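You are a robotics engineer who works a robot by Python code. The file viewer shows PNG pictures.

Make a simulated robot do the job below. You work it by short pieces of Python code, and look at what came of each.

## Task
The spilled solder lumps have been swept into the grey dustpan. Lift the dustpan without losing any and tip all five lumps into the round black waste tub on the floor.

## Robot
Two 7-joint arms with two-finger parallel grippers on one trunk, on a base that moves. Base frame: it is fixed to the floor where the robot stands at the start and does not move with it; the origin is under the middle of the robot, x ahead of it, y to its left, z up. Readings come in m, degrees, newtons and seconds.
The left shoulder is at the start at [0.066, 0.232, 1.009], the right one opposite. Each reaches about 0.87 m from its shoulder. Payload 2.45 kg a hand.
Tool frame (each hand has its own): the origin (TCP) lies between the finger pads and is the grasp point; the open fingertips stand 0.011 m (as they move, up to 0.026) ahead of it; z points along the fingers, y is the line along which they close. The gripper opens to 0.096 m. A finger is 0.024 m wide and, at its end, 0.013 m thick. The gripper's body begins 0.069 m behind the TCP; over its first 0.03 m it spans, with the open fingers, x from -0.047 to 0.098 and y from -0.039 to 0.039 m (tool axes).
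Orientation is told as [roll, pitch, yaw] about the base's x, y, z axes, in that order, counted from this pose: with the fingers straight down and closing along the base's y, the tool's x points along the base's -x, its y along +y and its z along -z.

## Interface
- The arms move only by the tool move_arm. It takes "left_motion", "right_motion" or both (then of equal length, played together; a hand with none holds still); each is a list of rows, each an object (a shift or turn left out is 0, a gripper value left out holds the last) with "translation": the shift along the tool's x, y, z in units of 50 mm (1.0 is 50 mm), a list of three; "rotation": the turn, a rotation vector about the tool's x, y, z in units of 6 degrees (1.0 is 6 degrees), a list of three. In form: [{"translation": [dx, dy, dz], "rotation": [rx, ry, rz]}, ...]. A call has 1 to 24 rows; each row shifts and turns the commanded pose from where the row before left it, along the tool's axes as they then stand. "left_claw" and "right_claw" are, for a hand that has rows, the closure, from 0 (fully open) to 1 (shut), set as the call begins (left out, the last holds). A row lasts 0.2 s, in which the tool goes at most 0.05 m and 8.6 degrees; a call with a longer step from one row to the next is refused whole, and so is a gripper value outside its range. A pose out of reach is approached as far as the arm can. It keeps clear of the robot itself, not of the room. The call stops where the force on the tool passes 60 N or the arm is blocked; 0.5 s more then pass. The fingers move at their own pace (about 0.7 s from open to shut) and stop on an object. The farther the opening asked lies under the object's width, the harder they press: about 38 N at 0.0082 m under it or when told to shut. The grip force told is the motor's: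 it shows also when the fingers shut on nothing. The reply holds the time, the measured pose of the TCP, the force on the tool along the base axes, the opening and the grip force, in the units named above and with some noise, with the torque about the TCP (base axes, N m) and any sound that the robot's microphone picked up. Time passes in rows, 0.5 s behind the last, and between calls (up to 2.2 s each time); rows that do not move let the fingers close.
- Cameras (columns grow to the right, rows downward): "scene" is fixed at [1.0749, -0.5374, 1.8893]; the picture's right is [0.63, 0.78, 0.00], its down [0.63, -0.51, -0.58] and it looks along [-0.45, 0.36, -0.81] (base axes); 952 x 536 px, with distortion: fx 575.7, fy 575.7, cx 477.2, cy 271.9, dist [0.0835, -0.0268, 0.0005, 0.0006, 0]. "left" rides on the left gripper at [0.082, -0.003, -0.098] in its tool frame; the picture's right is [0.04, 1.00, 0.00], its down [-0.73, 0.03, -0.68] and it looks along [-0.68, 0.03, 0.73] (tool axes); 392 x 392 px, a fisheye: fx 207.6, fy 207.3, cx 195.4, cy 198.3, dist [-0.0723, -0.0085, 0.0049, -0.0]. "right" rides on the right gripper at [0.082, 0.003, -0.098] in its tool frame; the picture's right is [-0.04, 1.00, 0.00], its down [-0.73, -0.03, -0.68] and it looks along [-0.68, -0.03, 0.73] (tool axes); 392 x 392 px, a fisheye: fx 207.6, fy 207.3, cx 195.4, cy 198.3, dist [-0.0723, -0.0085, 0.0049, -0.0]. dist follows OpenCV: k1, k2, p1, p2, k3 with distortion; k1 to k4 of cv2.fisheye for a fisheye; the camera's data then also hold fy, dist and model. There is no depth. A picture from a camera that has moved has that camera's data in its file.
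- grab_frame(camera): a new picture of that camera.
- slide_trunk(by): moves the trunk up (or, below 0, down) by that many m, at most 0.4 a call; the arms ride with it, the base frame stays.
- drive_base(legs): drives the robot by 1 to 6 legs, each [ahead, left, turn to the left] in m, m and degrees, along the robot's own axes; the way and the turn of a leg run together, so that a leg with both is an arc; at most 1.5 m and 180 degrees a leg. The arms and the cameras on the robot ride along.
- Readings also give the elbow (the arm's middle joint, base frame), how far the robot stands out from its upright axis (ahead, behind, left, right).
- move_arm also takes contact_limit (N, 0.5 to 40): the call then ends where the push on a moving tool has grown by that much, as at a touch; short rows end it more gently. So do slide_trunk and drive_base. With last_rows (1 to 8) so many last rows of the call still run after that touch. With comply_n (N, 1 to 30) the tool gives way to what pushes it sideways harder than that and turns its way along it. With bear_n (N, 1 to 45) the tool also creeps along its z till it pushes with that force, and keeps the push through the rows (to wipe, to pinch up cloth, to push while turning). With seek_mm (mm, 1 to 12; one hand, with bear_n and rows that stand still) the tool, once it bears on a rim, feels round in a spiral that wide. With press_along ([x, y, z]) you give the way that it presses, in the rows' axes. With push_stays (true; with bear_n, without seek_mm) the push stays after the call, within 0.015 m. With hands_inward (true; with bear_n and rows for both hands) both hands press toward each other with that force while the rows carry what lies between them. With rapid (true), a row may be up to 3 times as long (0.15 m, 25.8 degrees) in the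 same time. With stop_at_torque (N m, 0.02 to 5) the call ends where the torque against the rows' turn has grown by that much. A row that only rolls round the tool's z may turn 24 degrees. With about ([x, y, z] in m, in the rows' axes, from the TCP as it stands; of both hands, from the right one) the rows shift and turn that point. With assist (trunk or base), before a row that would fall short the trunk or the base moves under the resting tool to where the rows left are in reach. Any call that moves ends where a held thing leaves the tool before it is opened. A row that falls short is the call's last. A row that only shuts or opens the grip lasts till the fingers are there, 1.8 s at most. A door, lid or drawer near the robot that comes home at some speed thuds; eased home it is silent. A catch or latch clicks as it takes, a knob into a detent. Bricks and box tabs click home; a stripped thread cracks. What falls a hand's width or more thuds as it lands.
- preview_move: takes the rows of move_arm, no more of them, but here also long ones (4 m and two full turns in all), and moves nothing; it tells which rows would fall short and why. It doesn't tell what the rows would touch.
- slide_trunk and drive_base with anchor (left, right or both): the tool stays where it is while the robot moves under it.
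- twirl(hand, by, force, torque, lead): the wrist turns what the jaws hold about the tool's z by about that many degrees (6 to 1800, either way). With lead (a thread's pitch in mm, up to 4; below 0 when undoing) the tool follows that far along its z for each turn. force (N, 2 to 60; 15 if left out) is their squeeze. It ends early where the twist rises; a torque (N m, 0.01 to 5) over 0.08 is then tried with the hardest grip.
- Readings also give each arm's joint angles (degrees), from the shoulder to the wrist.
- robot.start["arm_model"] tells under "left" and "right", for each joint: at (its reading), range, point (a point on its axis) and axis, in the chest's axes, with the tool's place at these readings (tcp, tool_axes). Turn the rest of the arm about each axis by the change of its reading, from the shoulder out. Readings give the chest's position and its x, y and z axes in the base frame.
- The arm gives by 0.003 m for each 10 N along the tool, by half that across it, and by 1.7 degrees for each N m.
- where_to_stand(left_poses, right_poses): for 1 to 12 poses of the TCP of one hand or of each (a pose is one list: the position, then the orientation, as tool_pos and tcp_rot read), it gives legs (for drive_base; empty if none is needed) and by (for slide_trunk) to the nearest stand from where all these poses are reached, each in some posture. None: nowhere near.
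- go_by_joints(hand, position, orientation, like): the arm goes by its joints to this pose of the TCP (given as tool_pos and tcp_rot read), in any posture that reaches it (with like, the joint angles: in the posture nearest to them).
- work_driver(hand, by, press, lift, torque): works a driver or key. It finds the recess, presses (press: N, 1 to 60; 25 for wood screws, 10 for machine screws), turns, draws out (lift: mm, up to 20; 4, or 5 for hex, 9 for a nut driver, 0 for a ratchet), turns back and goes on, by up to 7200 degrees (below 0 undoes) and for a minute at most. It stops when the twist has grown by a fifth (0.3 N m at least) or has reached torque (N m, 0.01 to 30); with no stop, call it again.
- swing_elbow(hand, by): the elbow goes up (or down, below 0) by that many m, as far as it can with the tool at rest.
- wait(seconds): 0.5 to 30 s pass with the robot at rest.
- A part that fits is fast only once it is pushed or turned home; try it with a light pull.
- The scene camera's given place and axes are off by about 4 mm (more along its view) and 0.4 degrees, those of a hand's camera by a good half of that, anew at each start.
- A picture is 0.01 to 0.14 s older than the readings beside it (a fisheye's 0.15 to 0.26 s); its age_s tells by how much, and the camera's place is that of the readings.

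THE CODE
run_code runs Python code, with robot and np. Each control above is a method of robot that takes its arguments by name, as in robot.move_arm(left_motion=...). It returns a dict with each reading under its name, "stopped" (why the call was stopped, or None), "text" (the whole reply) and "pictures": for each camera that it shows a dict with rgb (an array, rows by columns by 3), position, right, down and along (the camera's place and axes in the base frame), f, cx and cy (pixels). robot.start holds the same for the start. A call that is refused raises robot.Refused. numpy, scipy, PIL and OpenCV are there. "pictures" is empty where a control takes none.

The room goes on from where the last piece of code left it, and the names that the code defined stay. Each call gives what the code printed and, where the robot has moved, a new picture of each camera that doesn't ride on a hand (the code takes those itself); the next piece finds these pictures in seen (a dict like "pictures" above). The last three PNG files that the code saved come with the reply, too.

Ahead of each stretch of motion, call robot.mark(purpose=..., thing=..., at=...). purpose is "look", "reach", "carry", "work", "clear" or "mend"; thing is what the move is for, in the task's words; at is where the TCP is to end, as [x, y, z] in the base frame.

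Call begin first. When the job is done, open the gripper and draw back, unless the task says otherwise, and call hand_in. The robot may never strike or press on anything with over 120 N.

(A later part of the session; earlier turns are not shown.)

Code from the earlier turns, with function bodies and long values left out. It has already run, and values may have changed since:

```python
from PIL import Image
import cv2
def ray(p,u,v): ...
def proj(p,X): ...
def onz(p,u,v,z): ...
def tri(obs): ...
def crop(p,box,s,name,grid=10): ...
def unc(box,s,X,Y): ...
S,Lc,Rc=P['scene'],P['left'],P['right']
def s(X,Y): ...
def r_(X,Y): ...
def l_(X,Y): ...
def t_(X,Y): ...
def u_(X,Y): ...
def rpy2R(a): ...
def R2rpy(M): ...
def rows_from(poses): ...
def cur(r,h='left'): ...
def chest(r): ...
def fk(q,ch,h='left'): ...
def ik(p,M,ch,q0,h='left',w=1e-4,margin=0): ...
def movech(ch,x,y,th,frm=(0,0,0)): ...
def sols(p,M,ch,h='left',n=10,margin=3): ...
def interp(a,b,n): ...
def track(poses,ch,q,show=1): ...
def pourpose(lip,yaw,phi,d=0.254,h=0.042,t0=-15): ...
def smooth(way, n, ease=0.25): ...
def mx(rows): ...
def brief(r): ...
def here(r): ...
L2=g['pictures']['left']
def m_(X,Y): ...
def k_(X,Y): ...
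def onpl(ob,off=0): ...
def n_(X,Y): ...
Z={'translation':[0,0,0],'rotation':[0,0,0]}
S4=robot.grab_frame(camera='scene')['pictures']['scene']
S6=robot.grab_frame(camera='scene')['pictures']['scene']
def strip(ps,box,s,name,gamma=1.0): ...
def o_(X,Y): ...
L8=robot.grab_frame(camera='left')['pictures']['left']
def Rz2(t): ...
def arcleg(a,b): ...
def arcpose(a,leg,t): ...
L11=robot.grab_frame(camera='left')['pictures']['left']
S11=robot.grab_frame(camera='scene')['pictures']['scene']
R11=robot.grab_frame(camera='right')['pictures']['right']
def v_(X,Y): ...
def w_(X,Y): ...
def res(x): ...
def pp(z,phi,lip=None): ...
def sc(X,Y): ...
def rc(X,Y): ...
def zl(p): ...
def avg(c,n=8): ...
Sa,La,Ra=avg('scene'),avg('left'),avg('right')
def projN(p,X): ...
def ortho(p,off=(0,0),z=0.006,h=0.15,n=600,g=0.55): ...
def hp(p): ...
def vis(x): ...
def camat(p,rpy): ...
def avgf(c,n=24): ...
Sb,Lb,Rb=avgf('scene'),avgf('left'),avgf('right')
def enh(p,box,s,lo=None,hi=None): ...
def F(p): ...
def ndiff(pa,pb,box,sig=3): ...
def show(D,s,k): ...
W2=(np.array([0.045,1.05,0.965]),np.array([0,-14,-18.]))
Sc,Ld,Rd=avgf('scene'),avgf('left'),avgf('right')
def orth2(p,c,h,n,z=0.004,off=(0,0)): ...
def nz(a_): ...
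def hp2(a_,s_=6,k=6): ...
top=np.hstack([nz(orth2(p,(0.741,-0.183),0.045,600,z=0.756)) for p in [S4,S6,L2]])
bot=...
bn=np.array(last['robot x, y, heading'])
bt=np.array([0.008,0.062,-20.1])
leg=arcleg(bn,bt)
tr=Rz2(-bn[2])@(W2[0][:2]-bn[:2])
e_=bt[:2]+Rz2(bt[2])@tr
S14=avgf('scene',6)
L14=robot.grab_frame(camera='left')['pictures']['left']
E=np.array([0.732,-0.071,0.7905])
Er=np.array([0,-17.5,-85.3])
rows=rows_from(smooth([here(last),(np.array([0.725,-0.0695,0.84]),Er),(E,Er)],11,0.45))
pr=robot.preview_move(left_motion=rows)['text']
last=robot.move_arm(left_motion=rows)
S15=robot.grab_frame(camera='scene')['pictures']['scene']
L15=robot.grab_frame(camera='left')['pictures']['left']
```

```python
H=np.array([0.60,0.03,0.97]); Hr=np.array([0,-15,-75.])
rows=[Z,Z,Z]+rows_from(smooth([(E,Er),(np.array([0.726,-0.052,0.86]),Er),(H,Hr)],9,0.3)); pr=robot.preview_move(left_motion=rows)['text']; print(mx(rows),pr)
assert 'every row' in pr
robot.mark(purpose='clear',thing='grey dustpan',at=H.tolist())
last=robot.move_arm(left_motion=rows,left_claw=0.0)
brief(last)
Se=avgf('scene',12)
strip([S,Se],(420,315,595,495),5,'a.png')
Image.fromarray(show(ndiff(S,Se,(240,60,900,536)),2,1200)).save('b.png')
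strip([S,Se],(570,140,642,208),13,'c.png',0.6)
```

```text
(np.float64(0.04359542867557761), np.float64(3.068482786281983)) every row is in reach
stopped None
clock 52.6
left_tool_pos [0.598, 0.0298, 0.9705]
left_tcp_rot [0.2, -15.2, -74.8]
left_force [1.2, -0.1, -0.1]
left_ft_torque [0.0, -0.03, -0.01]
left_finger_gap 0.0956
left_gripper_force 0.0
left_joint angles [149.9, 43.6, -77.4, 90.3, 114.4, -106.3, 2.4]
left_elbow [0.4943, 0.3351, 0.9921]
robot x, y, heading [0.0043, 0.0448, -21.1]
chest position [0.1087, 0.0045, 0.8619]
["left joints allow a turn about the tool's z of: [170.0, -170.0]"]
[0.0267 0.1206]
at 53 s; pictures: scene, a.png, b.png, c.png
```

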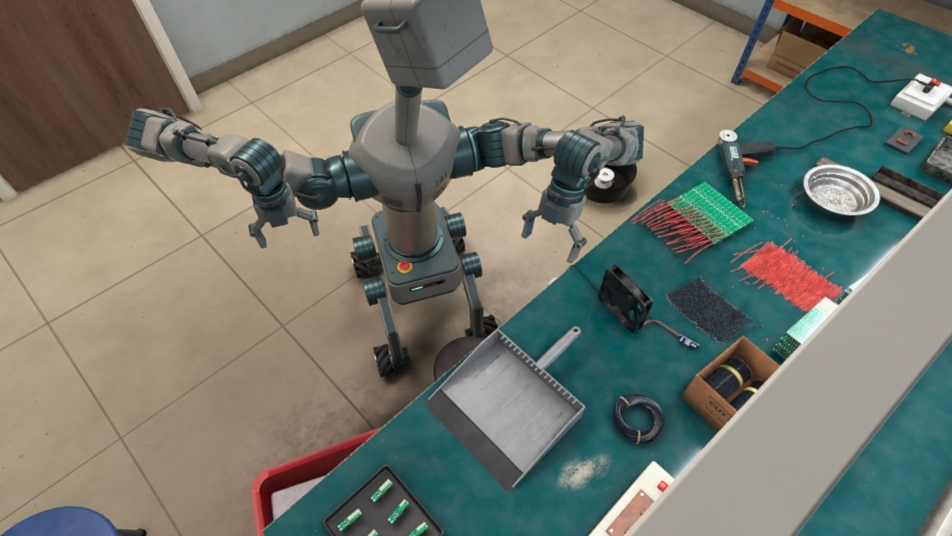

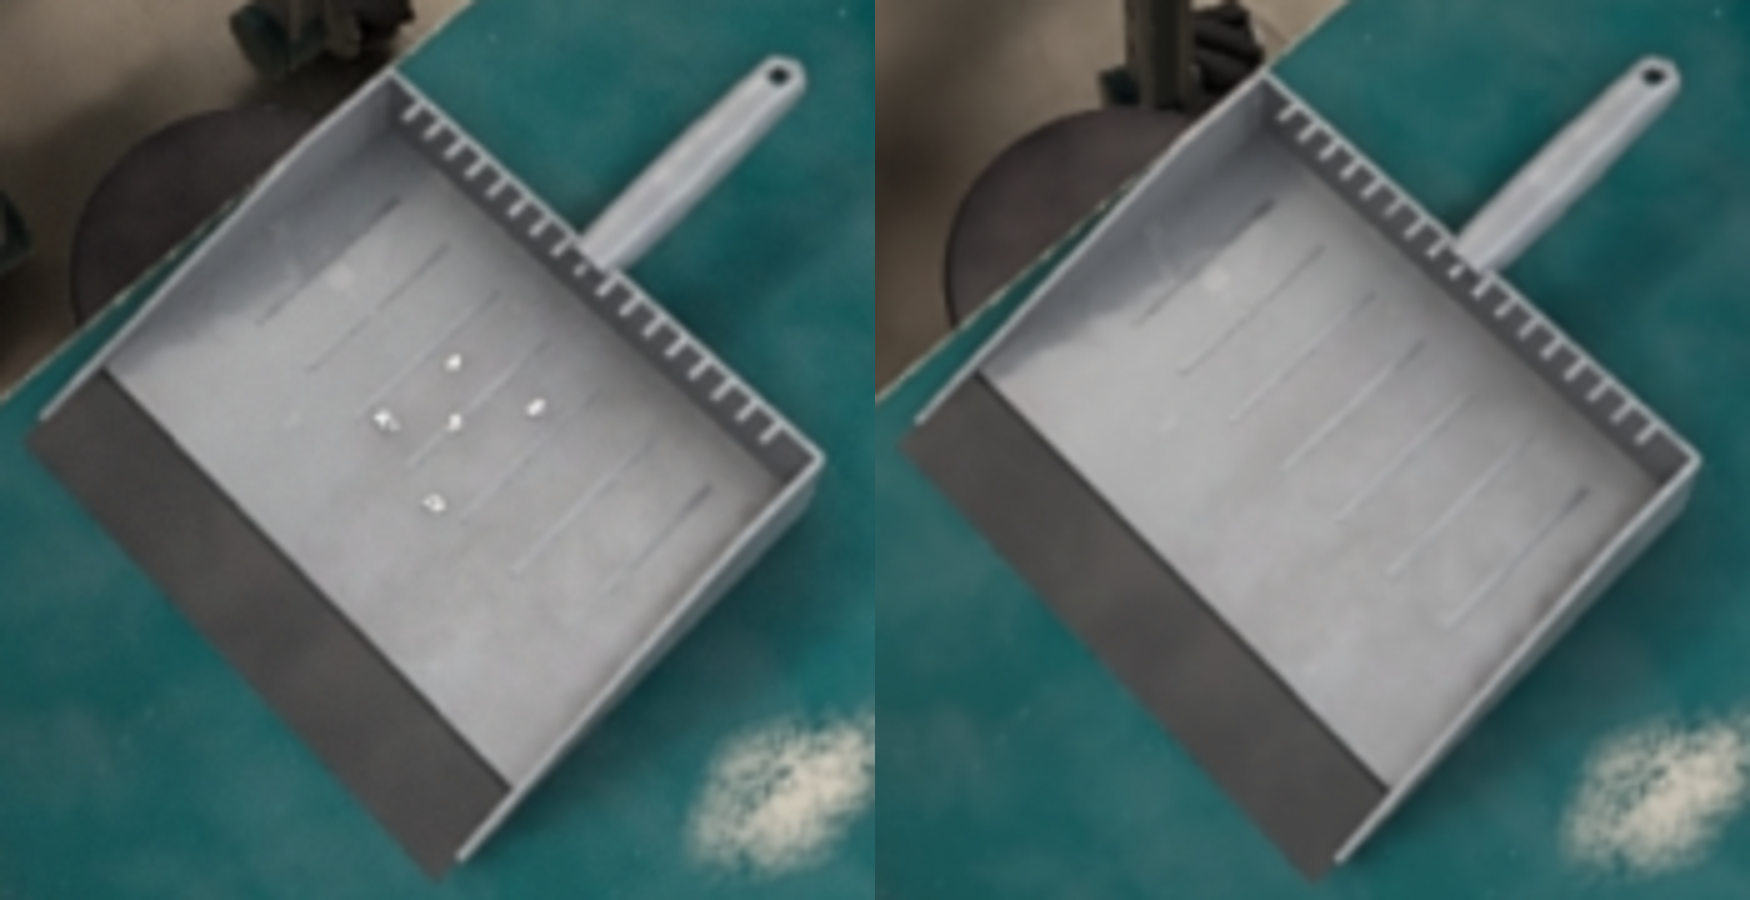

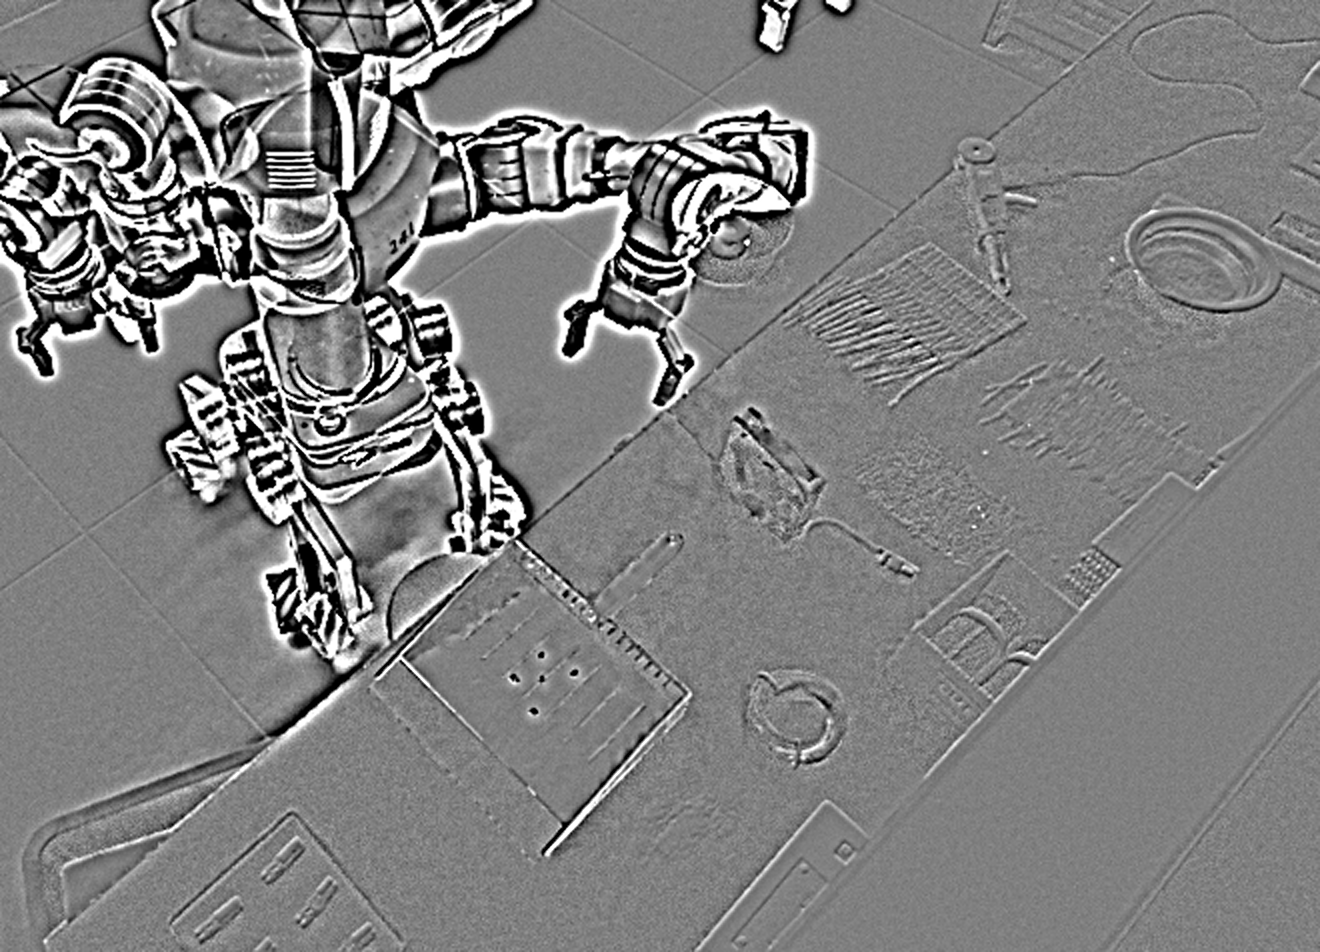

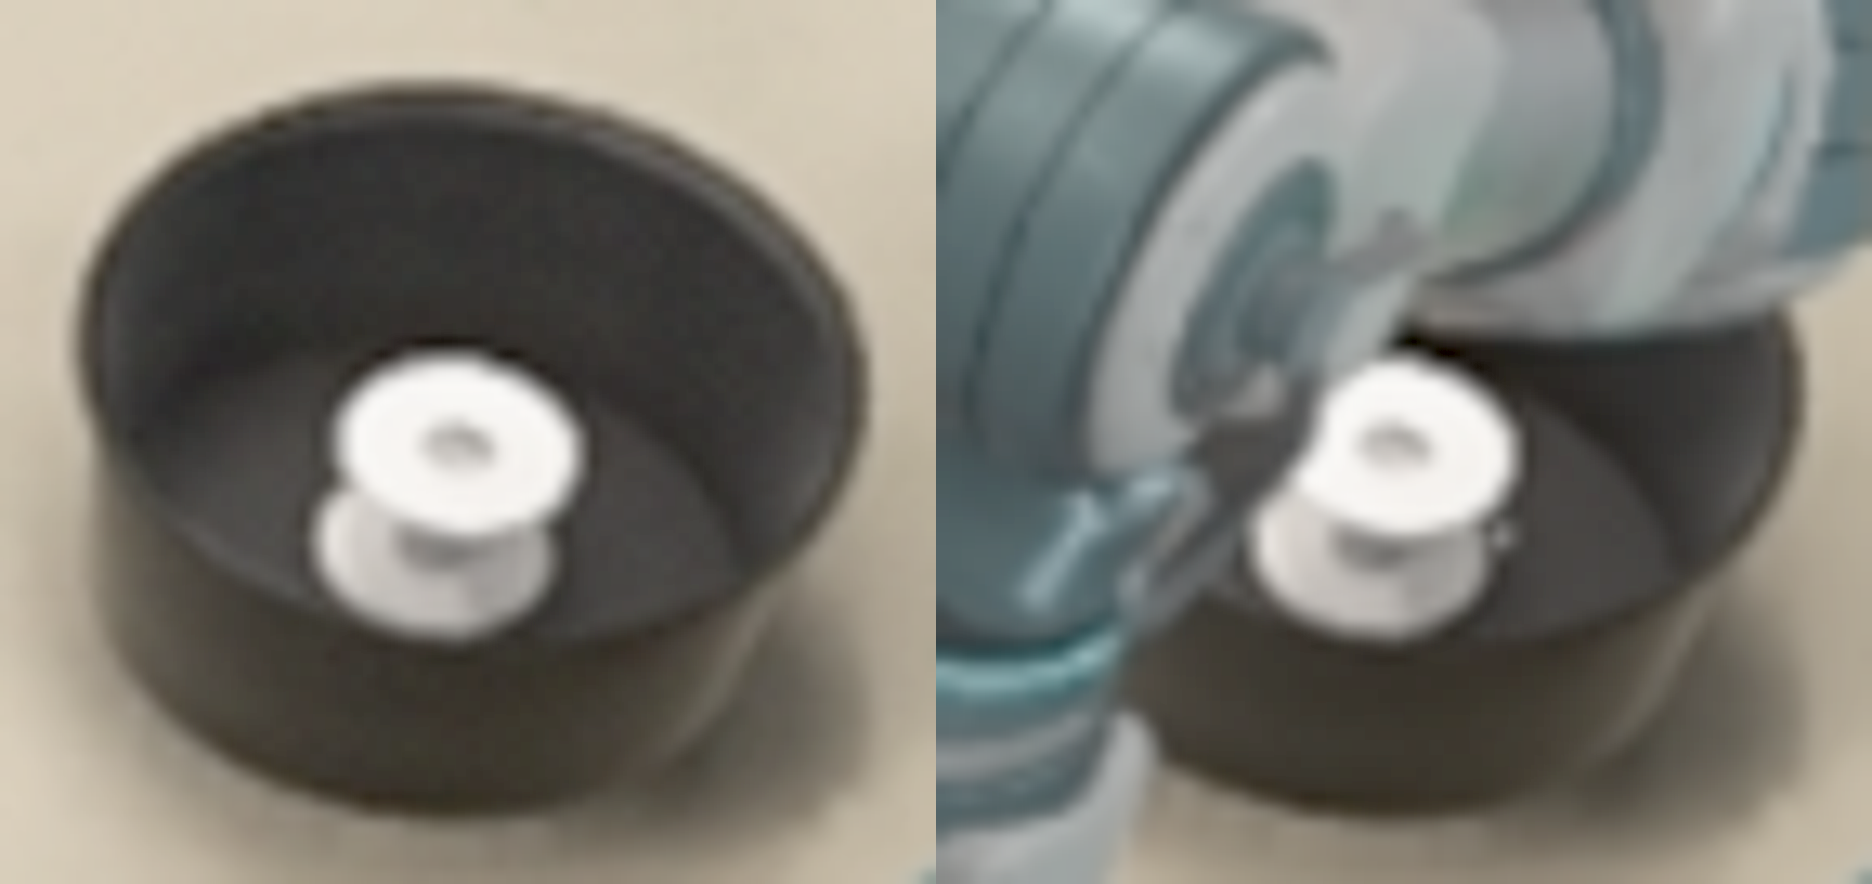

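Request:
hand_in()

```text
Handed in.
```

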